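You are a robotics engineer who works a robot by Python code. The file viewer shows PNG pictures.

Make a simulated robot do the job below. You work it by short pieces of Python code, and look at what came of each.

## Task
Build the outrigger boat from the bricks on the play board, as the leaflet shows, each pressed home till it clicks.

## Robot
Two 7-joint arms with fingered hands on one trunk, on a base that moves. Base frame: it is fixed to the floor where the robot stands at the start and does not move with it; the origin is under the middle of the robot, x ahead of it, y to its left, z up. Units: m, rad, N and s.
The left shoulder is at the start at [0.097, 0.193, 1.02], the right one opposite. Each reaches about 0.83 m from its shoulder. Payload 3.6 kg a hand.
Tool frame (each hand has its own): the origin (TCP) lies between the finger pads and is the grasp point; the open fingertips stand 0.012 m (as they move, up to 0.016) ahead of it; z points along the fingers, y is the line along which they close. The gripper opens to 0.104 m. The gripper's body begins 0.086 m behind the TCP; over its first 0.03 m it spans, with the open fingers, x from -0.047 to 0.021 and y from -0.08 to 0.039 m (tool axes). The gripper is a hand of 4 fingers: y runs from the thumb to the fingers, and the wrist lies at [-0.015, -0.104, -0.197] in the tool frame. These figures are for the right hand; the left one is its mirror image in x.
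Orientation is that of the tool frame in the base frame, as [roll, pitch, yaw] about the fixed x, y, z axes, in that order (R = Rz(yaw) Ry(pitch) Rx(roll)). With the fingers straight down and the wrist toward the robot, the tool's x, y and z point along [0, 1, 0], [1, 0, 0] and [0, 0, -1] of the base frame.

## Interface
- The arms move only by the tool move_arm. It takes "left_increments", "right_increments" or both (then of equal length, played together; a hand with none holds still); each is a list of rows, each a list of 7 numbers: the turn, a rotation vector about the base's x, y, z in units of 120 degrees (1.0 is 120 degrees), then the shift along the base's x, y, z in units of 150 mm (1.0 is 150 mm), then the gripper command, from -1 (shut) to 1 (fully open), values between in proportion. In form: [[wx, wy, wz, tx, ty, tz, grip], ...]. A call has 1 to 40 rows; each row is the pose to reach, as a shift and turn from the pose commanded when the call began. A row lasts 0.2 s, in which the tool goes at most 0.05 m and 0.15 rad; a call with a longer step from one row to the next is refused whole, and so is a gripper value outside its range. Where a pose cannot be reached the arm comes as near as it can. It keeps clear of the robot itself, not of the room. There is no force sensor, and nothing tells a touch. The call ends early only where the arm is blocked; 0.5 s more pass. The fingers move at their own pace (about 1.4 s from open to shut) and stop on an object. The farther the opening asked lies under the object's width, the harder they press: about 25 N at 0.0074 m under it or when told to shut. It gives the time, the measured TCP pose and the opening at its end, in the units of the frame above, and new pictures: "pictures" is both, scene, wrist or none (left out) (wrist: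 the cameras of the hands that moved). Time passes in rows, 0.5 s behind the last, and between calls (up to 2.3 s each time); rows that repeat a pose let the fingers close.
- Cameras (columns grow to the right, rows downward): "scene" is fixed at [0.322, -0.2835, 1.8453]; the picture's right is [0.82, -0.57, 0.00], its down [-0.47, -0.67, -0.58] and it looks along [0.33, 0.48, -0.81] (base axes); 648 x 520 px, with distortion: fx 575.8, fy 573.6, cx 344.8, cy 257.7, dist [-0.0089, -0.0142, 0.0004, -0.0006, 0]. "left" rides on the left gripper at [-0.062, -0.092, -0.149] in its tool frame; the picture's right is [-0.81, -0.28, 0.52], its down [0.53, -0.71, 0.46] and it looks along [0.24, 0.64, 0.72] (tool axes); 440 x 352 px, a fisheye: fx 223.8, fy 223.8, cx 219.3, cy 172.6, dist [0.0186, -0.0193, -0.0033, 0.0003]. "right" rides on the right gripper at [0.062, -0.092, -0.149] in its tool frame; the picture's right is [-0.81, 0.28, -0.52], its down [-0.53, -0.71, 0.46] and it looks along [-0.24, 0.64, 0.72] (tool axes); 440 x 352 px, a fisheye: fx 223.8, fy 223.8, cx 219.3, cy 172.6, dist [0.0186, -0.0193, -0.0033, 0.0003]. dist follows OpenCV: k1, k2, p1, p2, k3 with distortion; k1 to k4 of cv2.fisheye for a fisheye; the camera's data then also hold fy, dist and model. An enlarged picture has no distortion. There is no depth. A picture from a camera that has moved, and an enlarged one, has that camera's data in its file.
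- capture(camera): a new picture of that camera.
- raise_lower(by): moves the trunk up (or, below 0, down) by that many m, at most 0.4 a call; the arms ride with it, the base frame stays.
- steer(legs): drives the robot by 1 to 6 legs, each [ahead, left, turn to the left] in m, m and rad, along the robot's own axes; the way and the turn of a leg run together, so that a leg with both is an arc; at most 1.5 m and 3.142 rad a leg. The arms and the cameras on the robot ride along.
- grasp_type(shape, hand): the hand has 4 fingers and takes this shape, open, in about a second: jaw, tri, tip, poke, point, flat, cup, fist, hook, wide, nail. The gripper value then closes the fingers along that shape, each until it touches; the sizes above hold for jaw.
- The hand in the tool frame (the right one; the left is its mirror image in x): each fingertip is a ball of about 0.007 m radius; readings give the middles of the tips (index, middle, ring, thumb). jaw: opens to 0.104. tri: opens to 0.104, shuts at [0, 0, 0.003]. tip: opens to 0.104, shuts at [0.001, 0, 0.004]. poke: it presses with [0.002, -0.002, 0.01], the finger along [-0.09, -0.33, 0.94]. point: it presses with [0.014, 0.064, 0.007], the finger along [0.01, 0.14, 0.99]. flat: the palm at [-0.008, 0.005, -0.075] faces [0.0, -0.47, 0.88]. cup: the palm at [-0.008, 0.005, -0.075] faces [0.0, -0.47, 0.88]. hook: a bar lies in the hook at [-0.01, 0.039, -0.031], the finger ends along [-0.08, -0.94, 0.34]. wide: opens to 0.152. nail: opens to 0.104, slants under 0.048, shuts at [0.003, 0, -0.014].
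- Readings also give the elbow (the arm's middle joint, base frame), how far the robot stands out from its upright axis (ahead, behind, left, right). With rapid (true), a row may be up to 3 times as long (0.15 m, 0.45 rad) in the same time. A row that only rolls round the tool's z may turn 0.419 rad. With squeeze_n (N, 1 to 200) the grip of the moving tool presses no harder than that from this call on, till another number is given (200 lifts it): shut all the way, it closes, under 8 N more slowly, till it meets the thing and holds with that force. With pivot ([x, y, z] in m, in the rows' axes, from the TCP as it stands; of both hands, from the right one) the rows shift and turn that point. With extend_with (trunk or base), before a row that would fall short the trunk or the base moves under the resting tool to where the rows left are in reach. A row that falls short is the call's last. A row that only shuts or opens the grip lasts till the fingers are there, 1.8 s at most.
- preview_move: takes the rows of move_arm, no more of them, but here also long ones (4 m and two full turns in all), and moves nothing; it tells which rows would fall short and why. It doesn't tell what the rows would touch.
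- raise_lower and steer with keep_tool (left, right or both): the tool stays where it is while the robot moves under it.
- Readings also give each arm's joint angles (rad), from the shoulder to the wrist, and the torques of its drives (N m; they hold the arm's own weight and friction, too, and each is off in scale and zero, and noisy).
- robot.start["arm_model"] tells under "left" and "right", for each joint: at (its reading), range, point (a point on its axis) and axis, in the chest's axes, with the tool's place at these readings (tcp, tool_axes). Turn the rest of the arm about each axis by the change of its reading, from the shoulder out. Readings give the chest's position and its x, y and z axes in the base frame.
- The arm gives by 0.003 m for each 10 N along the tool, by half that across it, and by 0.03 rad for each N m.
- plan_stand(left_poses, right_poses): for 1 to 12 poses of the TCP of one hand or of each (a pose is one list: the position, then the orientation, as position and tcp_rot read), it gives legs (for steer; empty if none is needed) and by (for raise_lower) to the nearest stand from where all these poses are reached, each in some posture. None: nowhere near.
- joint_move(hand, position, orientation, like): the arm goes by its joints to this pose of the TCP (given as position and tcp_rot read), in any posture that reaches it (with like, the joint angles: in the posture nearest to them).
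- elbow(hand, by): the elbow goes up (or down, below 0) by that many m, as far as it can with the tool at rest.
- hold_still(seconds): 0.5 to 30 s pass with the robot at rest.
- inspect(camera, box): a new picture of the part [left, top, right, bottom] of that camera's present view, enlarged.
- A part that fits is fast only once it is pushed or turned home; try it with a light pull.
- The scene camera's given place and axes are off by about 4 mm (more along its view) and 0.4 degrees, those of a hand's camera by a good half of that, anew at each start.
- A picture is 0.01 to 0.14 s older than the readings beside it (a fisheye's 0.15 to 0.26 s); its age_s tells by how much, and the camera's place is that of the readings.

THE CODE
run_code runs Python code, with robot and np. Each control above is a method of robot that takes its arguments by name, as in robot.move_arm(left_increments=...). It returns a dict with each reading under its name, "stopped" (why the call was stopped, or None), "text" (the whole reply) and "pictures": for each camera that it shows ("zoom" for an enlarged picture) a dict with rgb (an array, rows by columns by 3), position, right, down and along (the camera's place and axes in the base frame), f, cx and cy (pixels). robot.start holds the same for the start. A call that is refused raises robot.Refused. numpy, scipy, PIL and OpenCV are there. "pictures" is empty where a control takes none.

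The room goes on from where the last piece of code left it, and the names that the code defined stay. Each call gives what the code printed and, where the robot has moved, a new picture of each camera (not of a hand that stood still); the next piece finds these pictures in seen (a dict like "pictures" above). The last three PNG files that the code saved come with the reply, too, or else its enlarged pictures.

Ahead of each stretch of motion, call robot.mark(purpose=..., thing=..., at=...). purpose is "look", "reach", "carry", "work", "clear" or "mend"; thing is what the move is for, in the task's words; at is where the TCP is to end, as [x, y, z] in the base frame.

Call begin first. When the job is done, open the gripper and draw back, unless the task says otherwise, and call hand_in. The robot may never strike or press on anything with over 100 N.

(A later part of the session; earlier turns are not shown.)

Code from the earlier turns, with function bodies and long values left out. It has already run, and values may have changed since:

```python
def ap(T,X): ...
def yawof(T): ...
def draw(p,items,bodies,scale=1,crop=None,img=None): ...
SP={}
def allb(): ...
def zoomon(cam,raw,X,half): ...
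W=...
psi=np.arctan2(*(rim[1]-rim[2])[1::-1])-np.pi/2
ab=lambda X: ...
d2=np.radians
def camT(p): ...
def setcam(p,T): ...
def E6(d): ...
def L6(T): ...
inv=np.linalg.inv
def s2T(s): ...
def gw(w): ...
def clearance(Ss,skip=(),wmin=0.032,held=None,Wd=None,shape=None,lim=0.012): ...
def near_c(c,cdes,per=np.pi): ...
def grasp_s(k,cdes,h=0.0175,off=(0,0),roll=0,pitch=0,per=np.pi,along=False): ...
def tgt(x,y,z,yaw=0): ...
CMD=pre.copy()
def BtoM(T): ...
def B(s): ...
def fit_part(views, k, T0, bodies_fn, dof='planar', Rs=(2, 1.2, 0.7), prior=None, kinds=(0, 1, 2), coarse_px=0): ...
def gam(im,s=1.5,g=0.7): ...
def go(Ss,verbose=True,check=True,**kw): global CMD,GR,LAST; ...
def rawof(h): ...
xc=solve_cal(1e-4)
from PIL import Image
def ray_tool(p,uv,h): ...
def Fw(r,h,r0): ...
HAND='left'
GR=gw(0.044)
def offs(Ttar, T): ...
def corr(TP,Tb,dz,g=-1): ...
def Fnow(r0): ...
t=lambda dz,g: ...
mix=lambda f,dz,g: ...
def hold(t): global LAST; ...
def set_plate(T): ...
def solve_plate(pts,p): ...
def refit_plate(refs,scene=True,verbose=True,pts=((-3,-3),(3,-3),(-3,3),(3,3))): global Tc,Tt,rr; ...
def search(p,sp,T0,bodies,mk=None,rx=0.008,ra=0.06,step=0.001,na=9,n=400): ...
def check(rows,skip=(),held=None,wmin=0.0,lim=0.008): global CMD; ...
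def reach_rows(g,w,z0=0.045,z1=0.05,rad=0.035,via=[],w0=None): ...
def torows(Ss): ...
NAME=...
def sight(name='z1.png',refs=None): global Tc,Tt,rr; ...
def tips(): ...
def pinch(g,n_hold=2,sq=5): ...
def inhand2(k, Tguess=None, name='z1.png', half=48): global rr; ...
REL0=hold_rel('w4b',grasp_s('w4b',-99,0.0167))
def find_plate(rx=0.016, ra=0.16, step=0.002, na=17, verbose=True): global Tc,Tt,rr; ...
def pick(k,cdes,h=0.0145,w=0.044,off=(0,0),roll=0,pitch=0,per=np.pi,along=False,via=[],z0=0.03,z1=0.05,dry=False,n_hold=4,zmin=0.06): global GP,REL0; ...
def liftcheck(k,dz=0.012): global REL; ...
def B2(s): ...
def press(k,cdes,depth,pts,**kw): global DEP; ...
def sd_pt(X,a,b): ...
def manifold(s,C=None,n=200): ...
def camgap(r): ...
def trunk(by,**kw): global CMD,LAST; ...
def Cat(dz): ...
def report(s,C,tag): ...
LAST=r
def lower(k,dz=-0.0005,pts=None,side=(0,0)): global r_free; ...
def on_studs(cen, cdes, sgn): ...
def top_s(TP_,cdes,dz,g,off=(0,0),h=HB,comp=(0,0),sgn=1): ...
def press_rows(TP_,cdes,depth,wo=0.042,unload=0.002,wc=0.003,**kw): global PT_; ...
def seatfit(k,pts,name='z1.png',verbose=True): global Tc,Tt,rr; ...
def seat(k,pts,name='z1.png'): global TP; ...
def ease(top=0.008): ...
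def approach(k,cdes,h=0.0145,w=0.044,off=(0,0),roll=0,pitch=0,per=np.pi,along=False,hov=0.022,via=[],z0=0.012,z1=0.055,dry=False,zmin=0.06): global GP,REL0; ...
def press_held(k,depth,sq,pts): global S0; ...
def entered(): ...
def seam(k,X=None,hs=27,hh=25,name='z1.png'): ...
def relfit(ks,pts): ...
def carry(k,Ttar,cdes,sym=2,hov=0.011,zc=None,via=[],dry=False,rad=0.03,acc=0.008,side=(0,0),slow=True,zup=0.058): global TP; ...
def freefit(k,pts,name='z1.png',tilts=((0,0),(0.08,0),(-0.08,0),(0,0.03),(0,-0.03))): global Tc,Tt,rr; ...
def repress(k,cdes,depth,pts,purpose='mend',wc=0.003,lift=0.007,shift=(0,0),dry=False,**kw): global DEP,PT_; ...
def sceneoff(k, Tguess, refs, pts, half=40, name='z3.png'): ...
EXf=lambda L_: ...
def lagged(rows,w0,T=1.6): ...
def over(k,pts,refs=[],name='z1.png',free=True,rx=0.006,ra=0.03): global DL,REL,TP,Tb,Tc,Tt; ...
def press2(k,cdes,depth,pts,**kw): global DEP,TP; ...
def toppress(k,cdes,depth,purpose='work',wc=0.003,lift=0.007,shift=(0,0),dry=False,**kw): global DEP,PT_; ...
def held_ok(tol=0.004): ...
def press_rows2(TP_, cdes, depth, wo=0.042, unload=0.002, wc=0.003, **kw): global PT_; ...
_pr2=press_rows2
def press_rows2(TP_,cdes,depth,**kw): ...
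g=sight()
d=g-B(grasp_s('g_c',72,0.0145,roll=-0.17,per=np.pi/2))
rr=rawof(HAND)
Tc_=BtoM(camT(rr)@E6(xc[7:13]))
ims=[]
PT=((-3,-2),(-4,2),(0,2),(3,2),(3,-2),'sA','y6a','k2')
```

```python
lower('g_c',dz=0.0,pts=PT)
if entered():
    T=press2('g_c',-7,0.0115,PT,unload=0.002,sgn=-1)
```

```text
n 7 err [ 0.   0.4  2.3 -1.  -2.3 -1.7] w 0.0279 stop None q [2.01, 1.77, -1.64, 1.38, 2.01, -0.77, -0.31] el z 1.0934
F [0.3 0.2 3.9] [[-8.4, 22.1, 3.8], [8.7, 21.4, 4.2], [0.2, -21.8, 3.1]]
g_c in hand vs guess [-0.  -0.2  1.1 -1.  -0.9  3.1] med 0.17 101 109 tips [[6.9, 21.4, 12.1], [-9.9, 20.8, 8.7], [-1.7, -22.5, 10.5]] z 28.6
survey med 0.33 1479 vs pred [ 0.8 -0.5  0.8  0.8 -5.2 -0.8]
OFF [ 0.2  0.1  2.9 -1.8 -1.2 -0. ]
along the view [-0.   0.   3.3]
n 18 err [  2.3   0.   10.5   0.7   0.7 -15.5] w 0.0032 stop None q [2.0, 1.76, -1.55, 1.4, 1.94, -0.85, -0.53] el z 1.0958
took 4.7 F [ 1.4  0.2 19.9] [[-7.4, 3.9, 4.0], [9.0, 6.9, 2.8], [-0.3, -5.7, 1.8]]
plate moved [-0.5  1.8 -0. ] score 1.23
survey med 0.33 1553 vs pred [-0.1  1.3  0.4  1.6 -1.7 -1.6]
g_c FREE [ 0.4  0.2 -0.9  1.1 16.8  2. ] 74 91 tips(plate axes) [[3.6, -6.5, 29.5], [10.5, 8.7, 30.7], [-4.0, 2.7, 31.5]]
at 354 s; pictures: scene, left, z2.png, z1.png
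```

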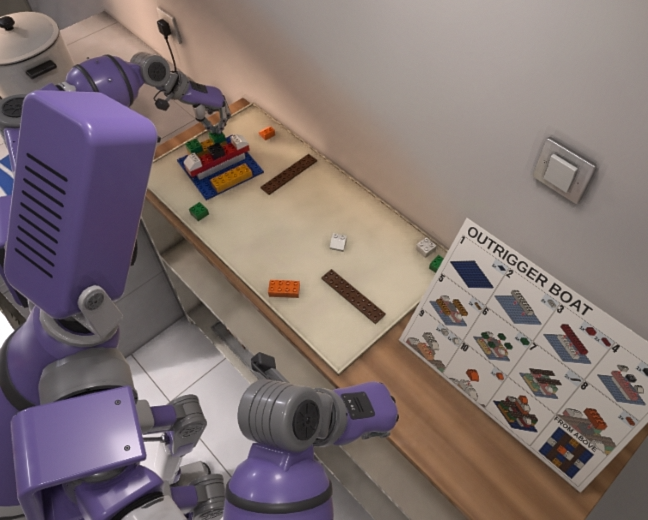

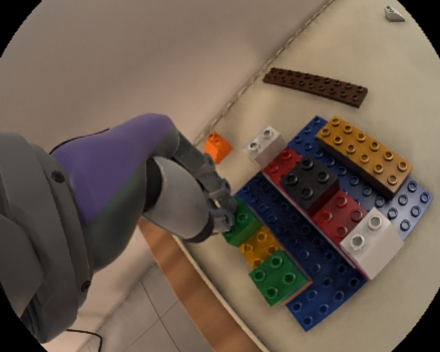

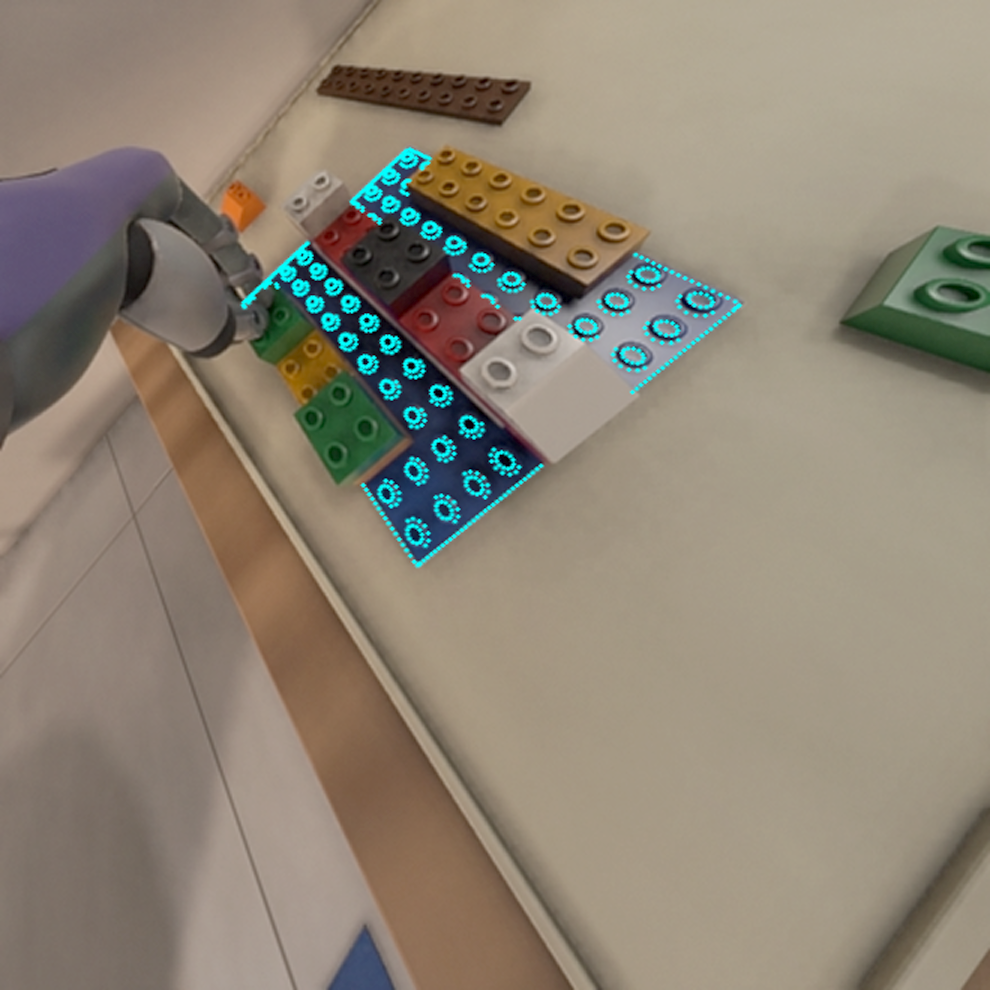

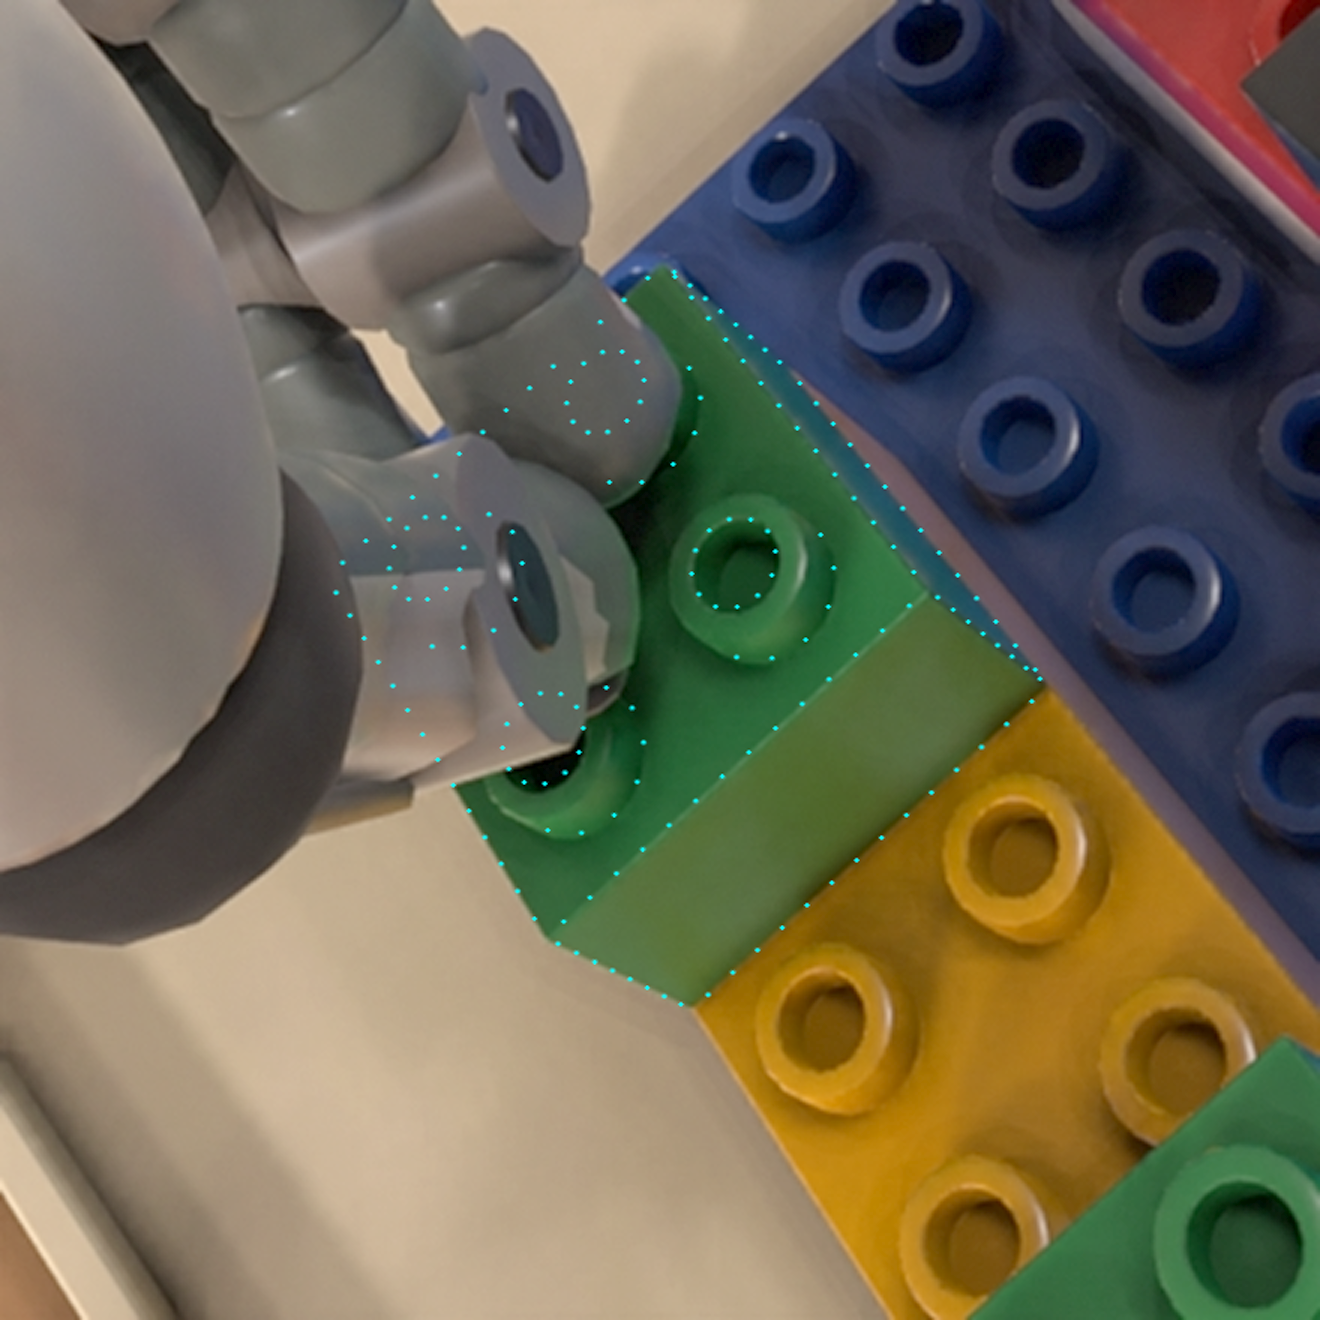

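```python
ease(); TP=W['g_c'].copy(); relfit(['g_c','g_b','y6b'],PT)
seam('g_c',X=ap(TP,[-0.016,0,0]),name='z1.png',hs=22,hh=25)
pick('g_a',-89,per=np.pi/2,zmin=0.115,z1=0.07,dry=True);
```

```text
n 7 err [ 0.3  0.5 -0.6  1.7 -1.3 -1.3] w 0.0019 stop None q [2.0, 1.76, -1.52, 1.4, 1.91, -0.9, -0.51] el z 1.0977
[[-8.8, 7.4, 3.8], [9.1, 9.0, 4.7], [-0.6, -10.1, 3.2]]
plate moved [-0.5 -3.5 10. ] score 1.20
plate [[0.7434 0.6124]] -7.9
g_c [ 0.5  0.2 -0.8  1.7  4.4  0.2] [0.03 0.12 0.25 2.13 1.48 1.19] 0.15 90
g_b [ 0.1  0.1 -0.3  2.  -3.6  3.9] [0.02 0.03 0.12 1.31 1.43 0.91] 0.25 156
y6b [-0.1 -0.  -0.1 -3.7  0.2 -0.5] [0.03 0.02 0.12 1.06 1.55 0.39] 0.21 187
c -89 15 {} every row is in reach
at 356 s; pictures: scene, left, z2.png, z1.png
```

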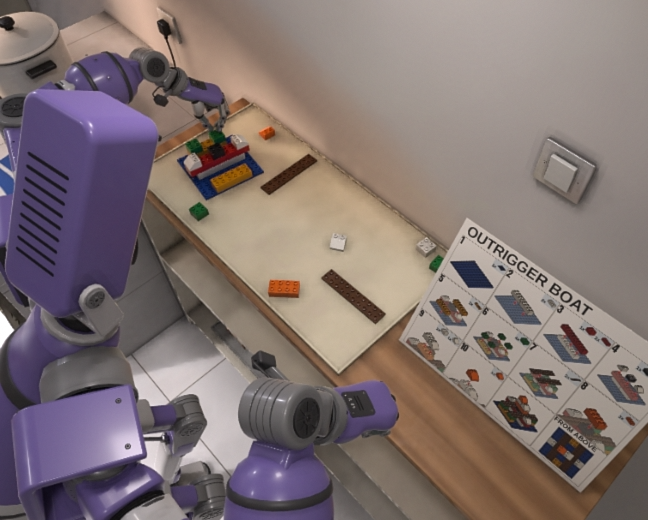

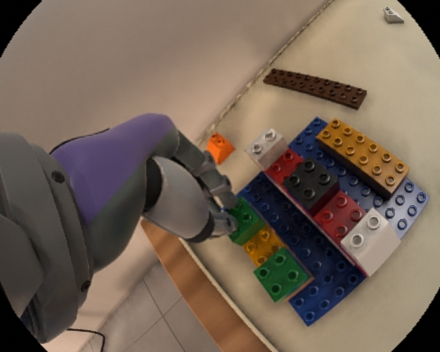

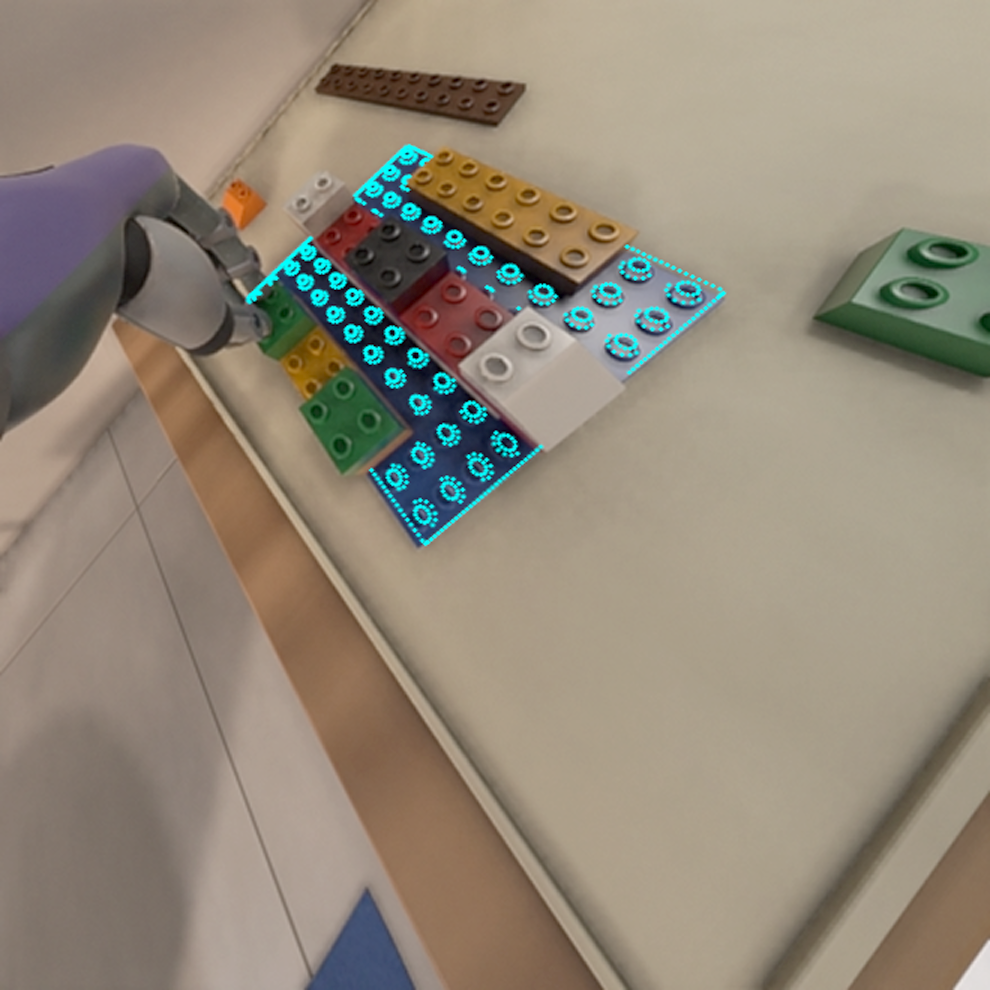

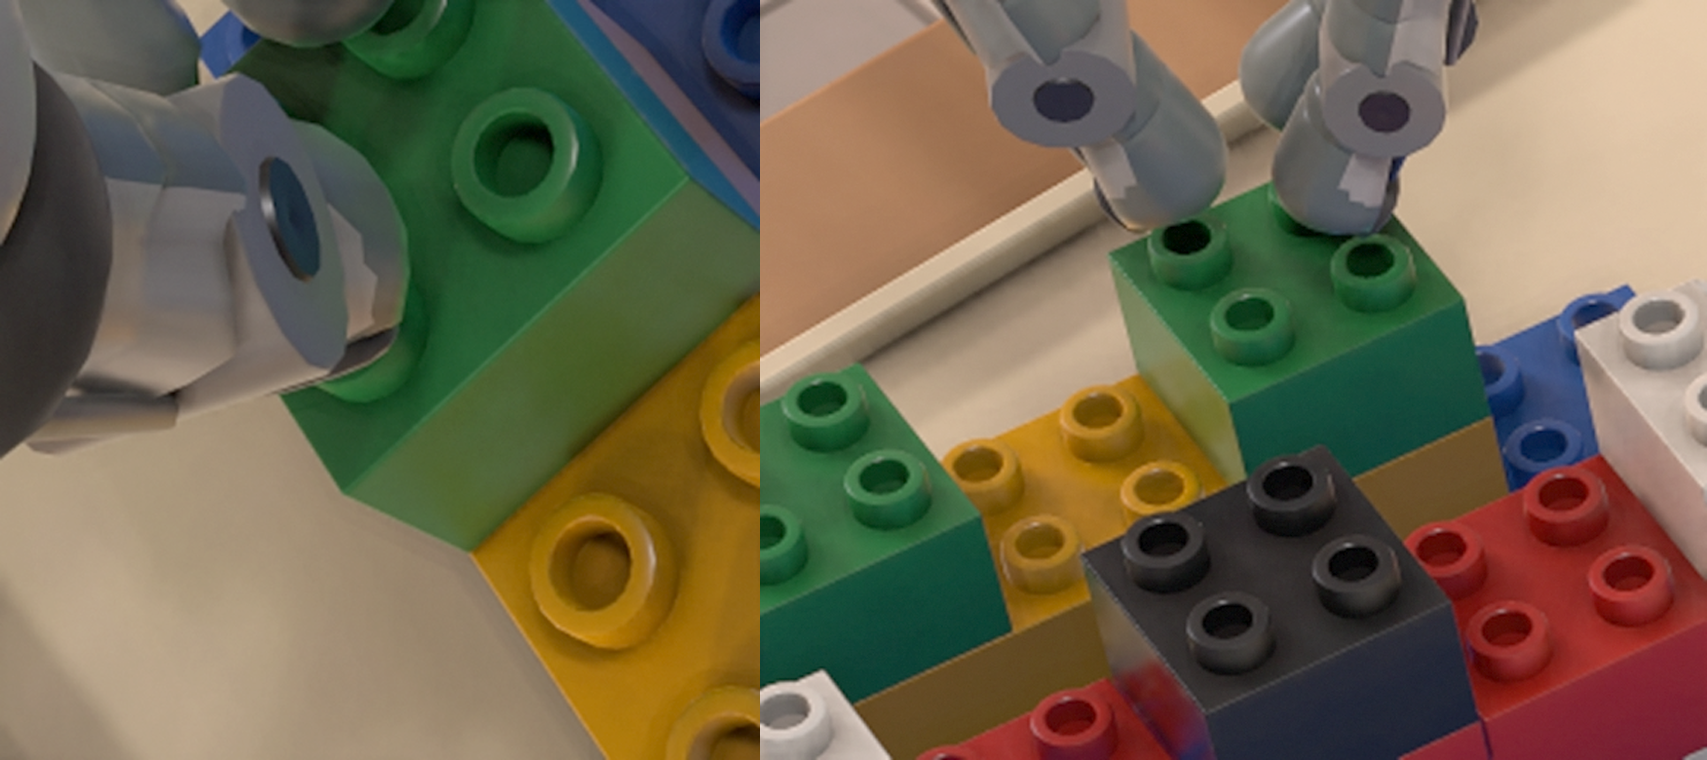

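```python
pick('g_a',-89,per=np.pi/2,zmin=0.115,z1=0.07)
REL=inhand2('g_a',REL0)
if held_ok(0.005):
    carry('g_a',tgt(-2,-4,1),-97,sym=4,zup=0.066,zc=0.07,rad=0.02)
    print('camgap',camgap(LAST))
    PT=((-4,-4),(-4,-2),(-4,3),(0,2),'sC','g_b','g_c')
    over('g_a',PT)
```

```text
c -89 15 {} every row is in reach
n 21 err [ 0.7  0.9  1.1  4.6 -0.2  0.6] w 0.0263 stop None q [2.13, 1.91, -1.8, 1.94, 2.14, -1.13, -1.37] el z 1.0907
took 5.2 tips [[-8.9, 21.3, 3.8], [7.9, 21.9, 3.8], [-0.5, -20.8, 3.5]]
g_a in hand vs guess [ -0.3  -0.8   2.9   8.8   6.  -17. ] med 0.14 80 92 tips [[-8.3, -20.6, 10.9], [8.5, -20.9, 11.0], [-0.6, 21.6, 10.9]] z 1.7
c -97 tilt [ 6. -9.] 13 {'y6a': 7.6} every row is in reach
n 13 err [ 0.1  0.1  1.2  1.7 -0.1  3.2] w 0.0263 stop None q [2.15, 1.64, -1.7, 1.49, 2.24, -1.41, -1.58] el z 1.0908
camgap 0.05895903964158748
g_a in hand vs guess [ 0.   0.2  0.2  4.7 -1.7  0.3] med 0.18 80 90 tips [[-8.3, -20.7, 10.8], [8.5, -21.0, 10.9], [-0.6, 21.5, 10.6]] z 38.1
plate moved [  1.   3. -20.] score 1.40
code17:53: RuntimeWarning: Mean of empty slice.
  sc=np.minimum(np.linalg.norm(gx[y,x]*N[None,:,:1]+gy[y,x]*N[None,:,1:],axis=2),0.025).mean(1)
numpy/_core/_methods.py:136: RuntimeWarning: invalid value encountered in divide
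  ret = um.true_divide(
survey med 0.44 1059 vs pred [0.3 1.4 0.2 5.3 4.4 6.6]
OFF [ 0.3 -1.4 11.8  7.1 -0.5 11.7]
at 364 s; pictures: scene, left, z1.png, z2.png
```

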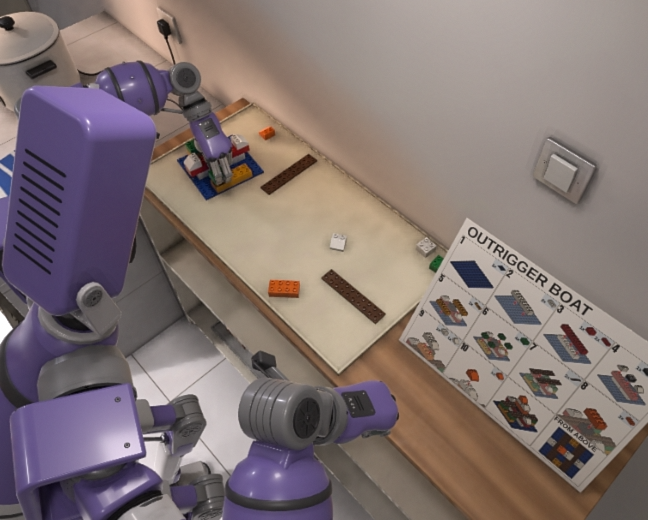

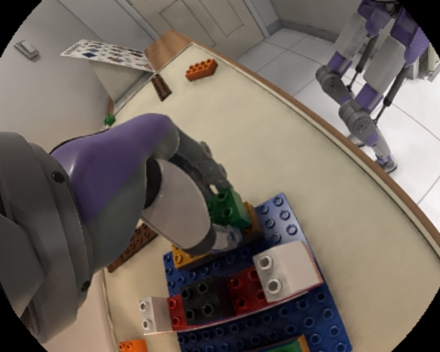

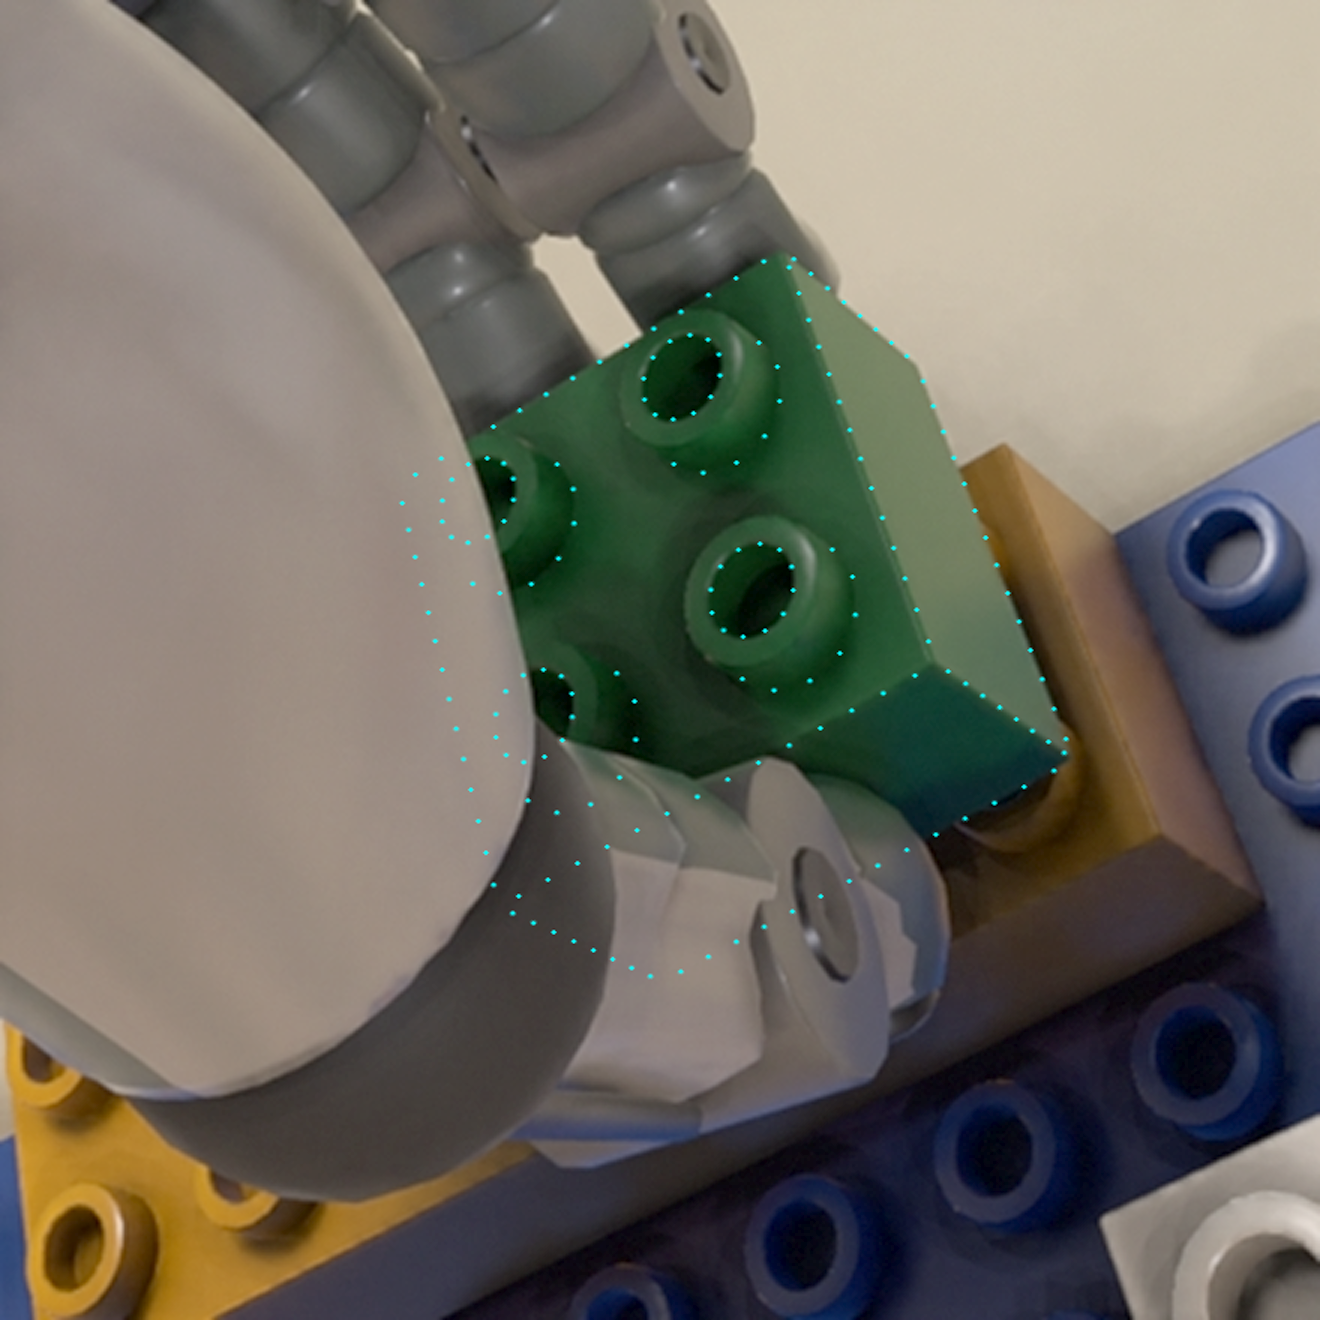

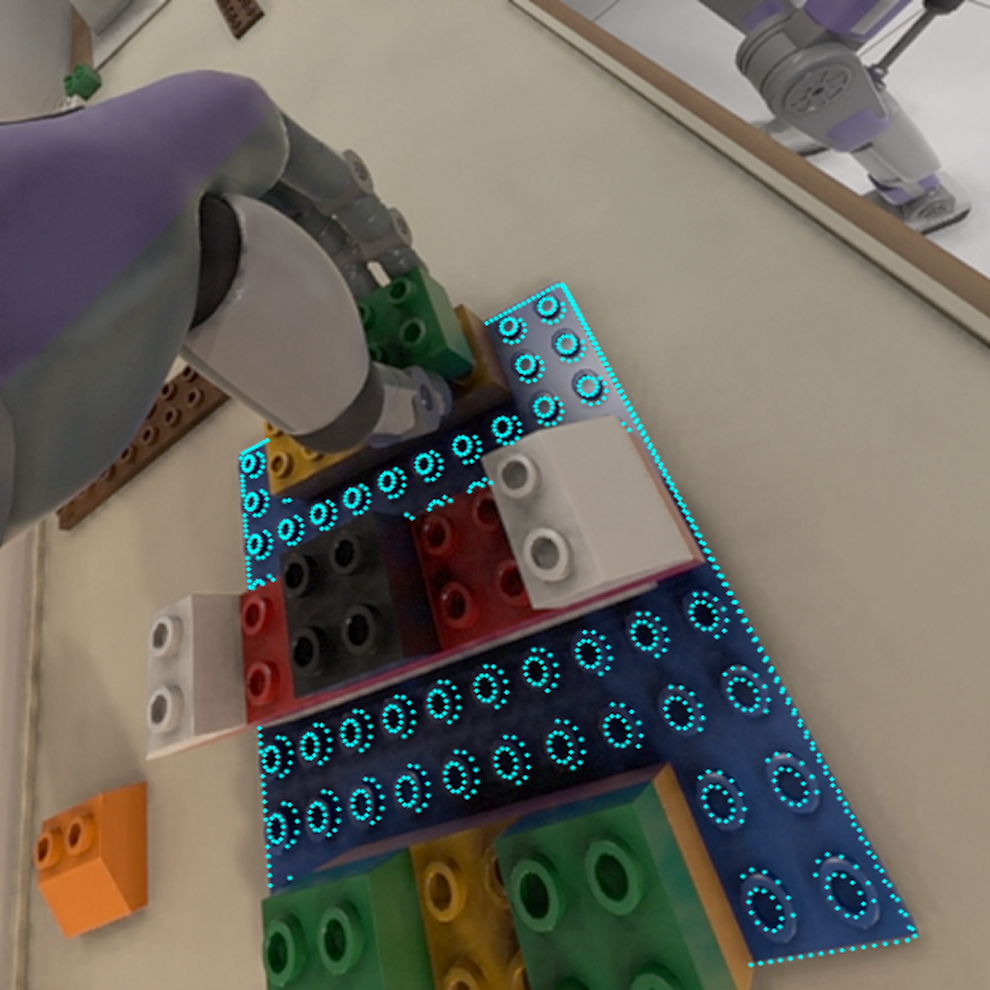

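```python
PT=((-4,-4),(-4,-2),(0,-2),(-4,2),'sC','k2','y6a','r4a')
over('g_a',PT)
```

```text
g_a in hand vs guess [ 0.  -0.  -0.  -0.2 -0.2 -0.1] med 0.18 79 89 tips [[-8.3, -20.7, 10.8], [8.5, -21.0, 10.9], [-0.6, 21.5, 10.6]] z 38.0
plate moved [ 0.5  0.  10. ] score 1.44
survey med 0.45 1292 vs pred [-0.2  0.9  0.9  0.4  0.  -0.9]
OFF [ 0.3 -1.4 11.7  6.6 -0.2 11.6]
at 364 s; pictures: z1.png, z2.png
```

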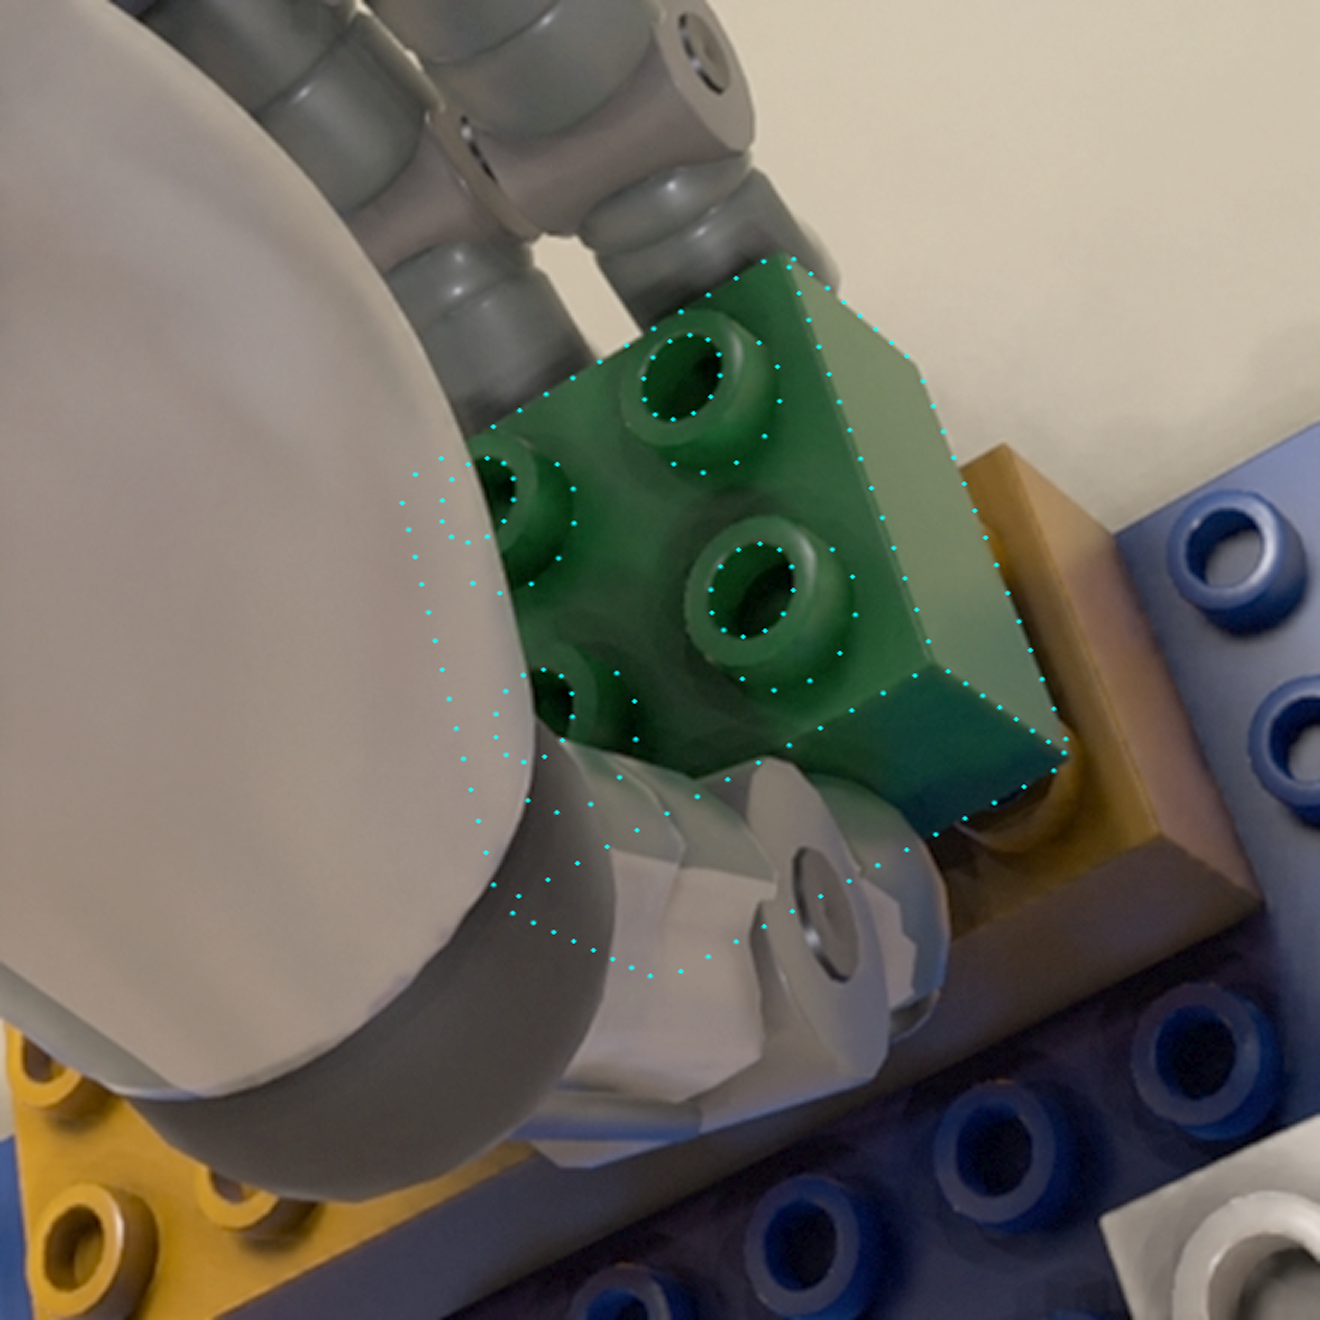

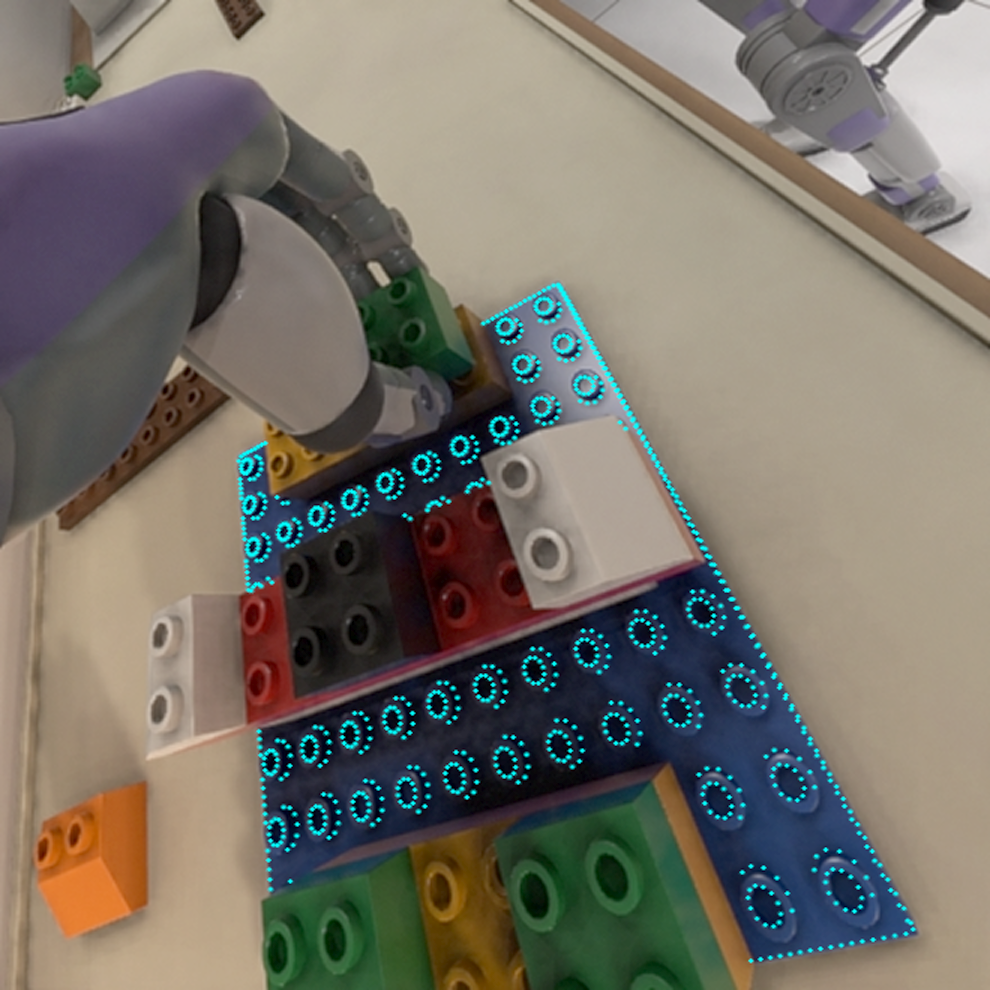

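```python
lower('g_a',dz=0.0,pts=PT)
if entered():
    print(check(lagged(press_rows2(TP,-97,0.0115,unload=0.002,sgn=1),0.028)[:-6],skip=['g_a','y6a'],lim=0.01))
    T=press2('g_a',-97,0.0115,PT,unload=0.002,sgn=1)
```

```text
n 7 err [-0.3 -0.5  1.9 -1.8 -1.7 -0.1] w 0.0281 stop None q [2.13, 1.62, -1.72, 1.47, 2.26, -1.4, -1.62] el z 1.0915
F [0.3 0.6 5.1] [[-8.9, 21.3, 3.8], [9.1, 21.1, 2.8], [-0.2, -21.9, 2.8]]
g_a in hand vs guess [ 0.   0.8  1.7 -3.1 -3.9  9. ] med 0.19 83 96 tips [[-8.5, -21.5, 9.1], [9.5, -21.1, 10.1], [-0.1, 21.8, 9.7]] z 28.1
survey med 0.43 1156 vs pred [-1.1  0.6 -0.1  1.4 -0.9 -0.9]
OFF [-0.   0.1  3.3 -7.3 -4.6  5.8]
along the view [-0.  -0.   3.2]
(12, {'r4a': 7.7, 'k2': 8.8, 'sC': 6.7}, 'every row is in reach')
n 18 err [ 0.6  1.4  8.4  3.2  6.2 -0.5] w 0.0069 stop None q [2.13, 1.72, -1.65, 1.58, 2.21, -1.3, -1.39] el z 1.0906
took 4.9 F [-1.9  6.5 20.3] [[-6.9, 2.2, 2.7], [8.9, 6.1, 2.1], [-0.5, -7.1, 1.2]]
plate moved [-0.  -5.2  5. ] score 1.44
survey med 0.35 1246 vs pred [ 0.2  1.3  0.3  3.6 -0.4  1.9]
g_a FREE [-0.1  0.1 -0.1 10.  20.   3.1] 43 51 tips(plate axes) [[-10.3, 1.2, 27.7], [5.9, 0.8, 28.5], [-6.1, 11.6, 29.2]]
at 370 s; pictures: scene, left, z2.png, z1.png
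```

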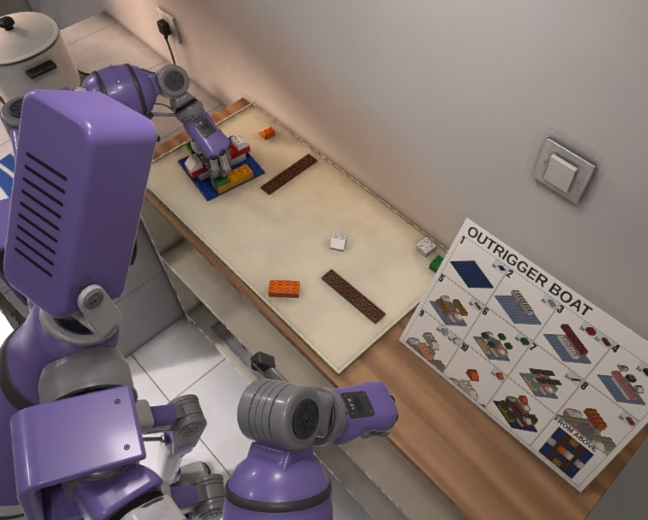

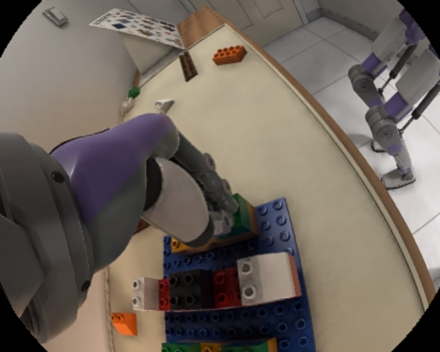

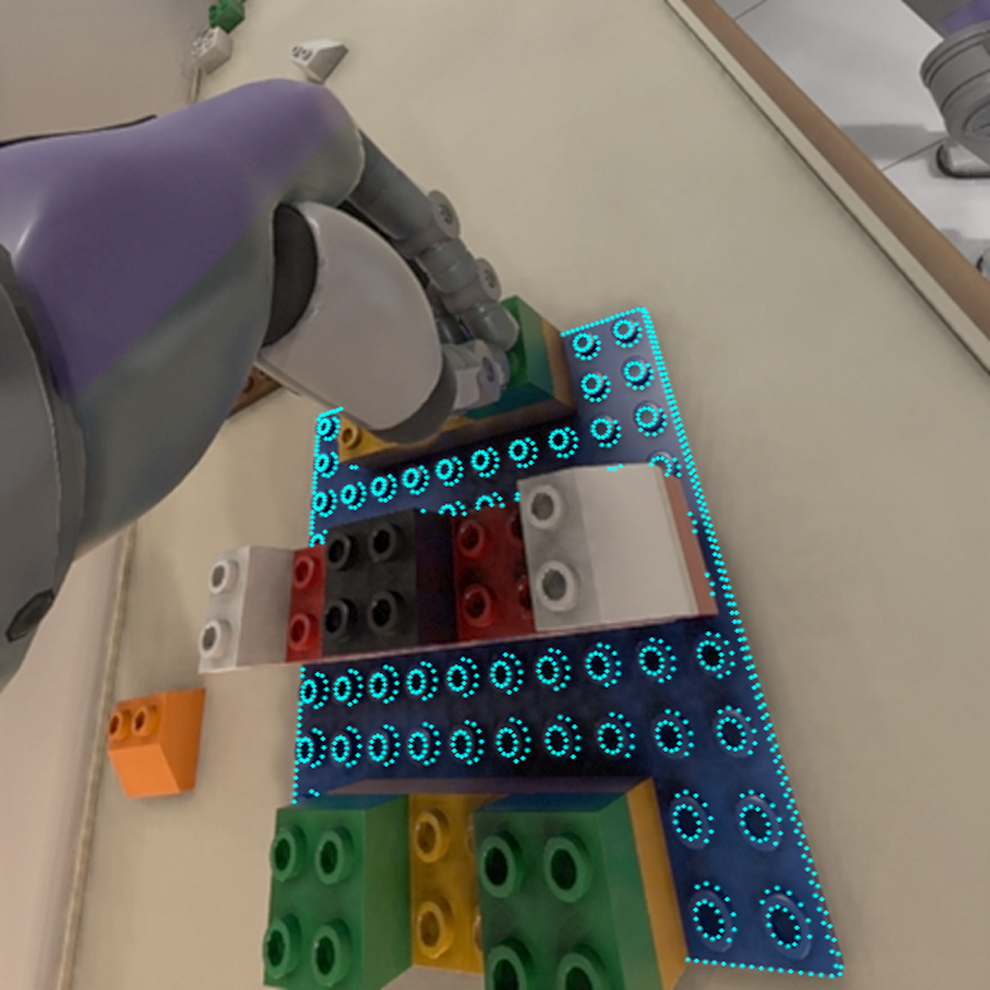

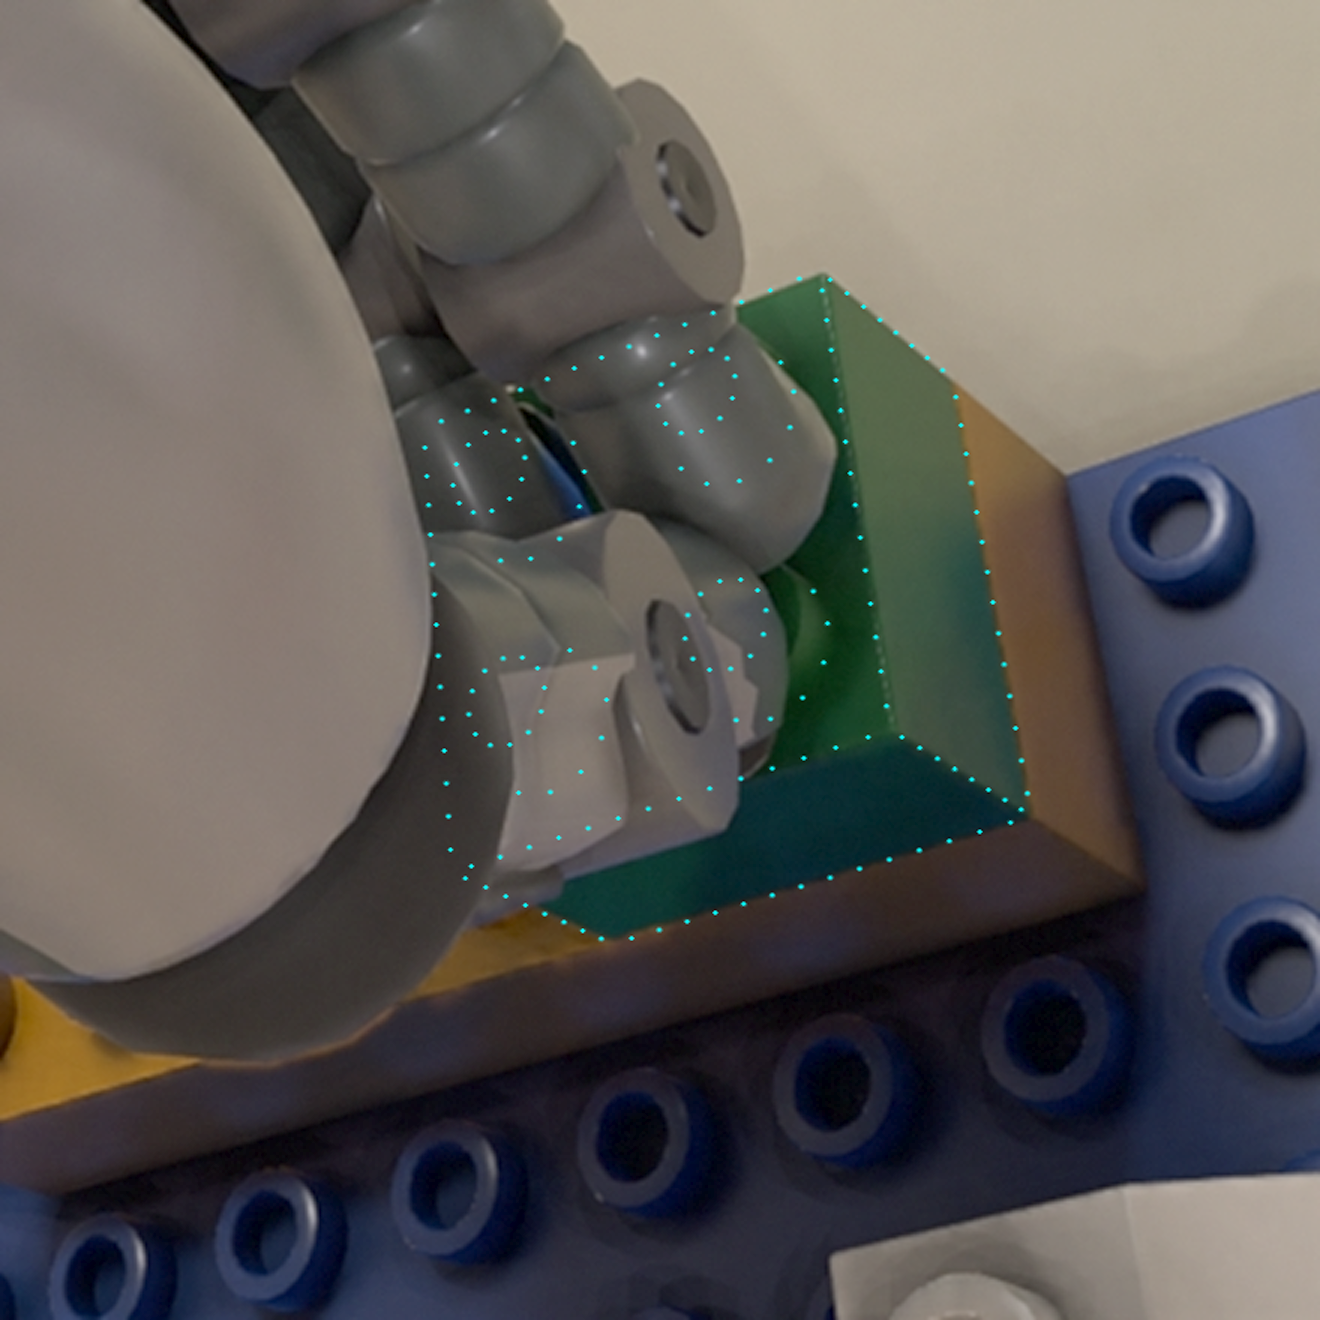

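```python
def ease2(side=0.004,top=0.009):
    ty=np.r_[s2T(CMD)[:2,1],0,0,0,0,0]
    rows=[PT_(z,GR)-ty*side*f for z,f in((-DEP*.8,.3),(-DEP*.55,.6),(-DEP*.3,.85),(-DEP*.05,1),(top*.4,1),(top*.85,1),(top,1),(top,1),(top,1))]
    robot.mark(purpose='clear',thing=NAME[GP['k']],at=[float(v) for v in rows[-1][:3]])
    go(rows); print(tips()); find_plate(rx=0.008,ra=0.09,step=0.002,na=9); print('plate',ab(W['plate'][:3,3]),np.degrees(yawof(W['plate'])-psi).round(1))
ease2(); TP=W['g_a'].copy(); T=freefit('g_a',PT,tilts=((0,0),))
seam('g_a',X=ap(TP,[0,0,0]),name='z1.png',hs=22,hh=30)
for ro in(0.3,0.4):
  for w in(0.037,0.039):
    for oy in(0,-0.001):
        g=grasp_s('g_d',-84,0.0155,(0,oy),ro,0,np.pi/2); print(ro,w,oy,clearance([np.r_[g[:2],g[2]+z,g[3:],gw(w)] for z in(0,0.005,0.01,0.02)],wmin=0,lim=0.01))
for c in(-97,-7):
    T=tgt(2,-4,1); print(c,clearance([np.r_[ap(T,[0,0,0.0135]),near_c(yawof(T),psi+d2(c),np.pi/2),0.3,0,gw(0.042)]],skip=['plate','y6a'],wmin=0.0,lim=0.012))
```

```text
n 9 err [ 0.   0.8 -0.7  0.2  1.2 -2.5] w 0.0029 stop None q [2.13, 1.73, -1.62, 1.58, 2.21, -1.35, -1.38] el z 1.092
[[-7.7, 7.8, 4.7], [9.7, 7.8, 4.1], [-0.6, -9.5, 3.1]]
plate moved [-1.5  2.  -0. ] score 1.44
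plate [[0.7433 0.6122]] -8.2
survey med 0.35 1350 vs pred [ 1.   0.8  1.5  0.3 -3.   3.1]
g_a FREE [ 0.  -0.1 -0.6 -1.5 25.8 -2.4] 47 59 tips(plate axes) [[-10.2, -3.2, 37.1], [6.8, 0.6, 37.8], [-7.0, 15.3, 38.6]]
0.3 0.037 0 {'g_d': 2.2, 'w2': 0.7}
0.3 0.037 -0.001 {'g_d': 1.2, 'w2': 1.6}
0.3 0.039 0 {'g_d': 3.2, 'w2': -0.1}
0.3 0.039 -0.001 {'g_d': 2.2, 'w2': 0.8}
0.4 0.037 0 {'g_d': 2.2, 'w2': 0.8}
0.4 0.037 -0.001 {'g_d': 1.2, 'w2': 1.7}
0.4 0.039 0 {'g_d': 3.3, 'w2': 0.0}
0.4 0.039 -0.001 {'g_d': 2.2, 'w2': 0.9}
-97 {'r4b': 5.1, 'r2': 9.7, 'k2': 1.0}
-7 {'g_a': 5.1}
at 372 s; pictures: scene, left, z2.png, z1.png
```

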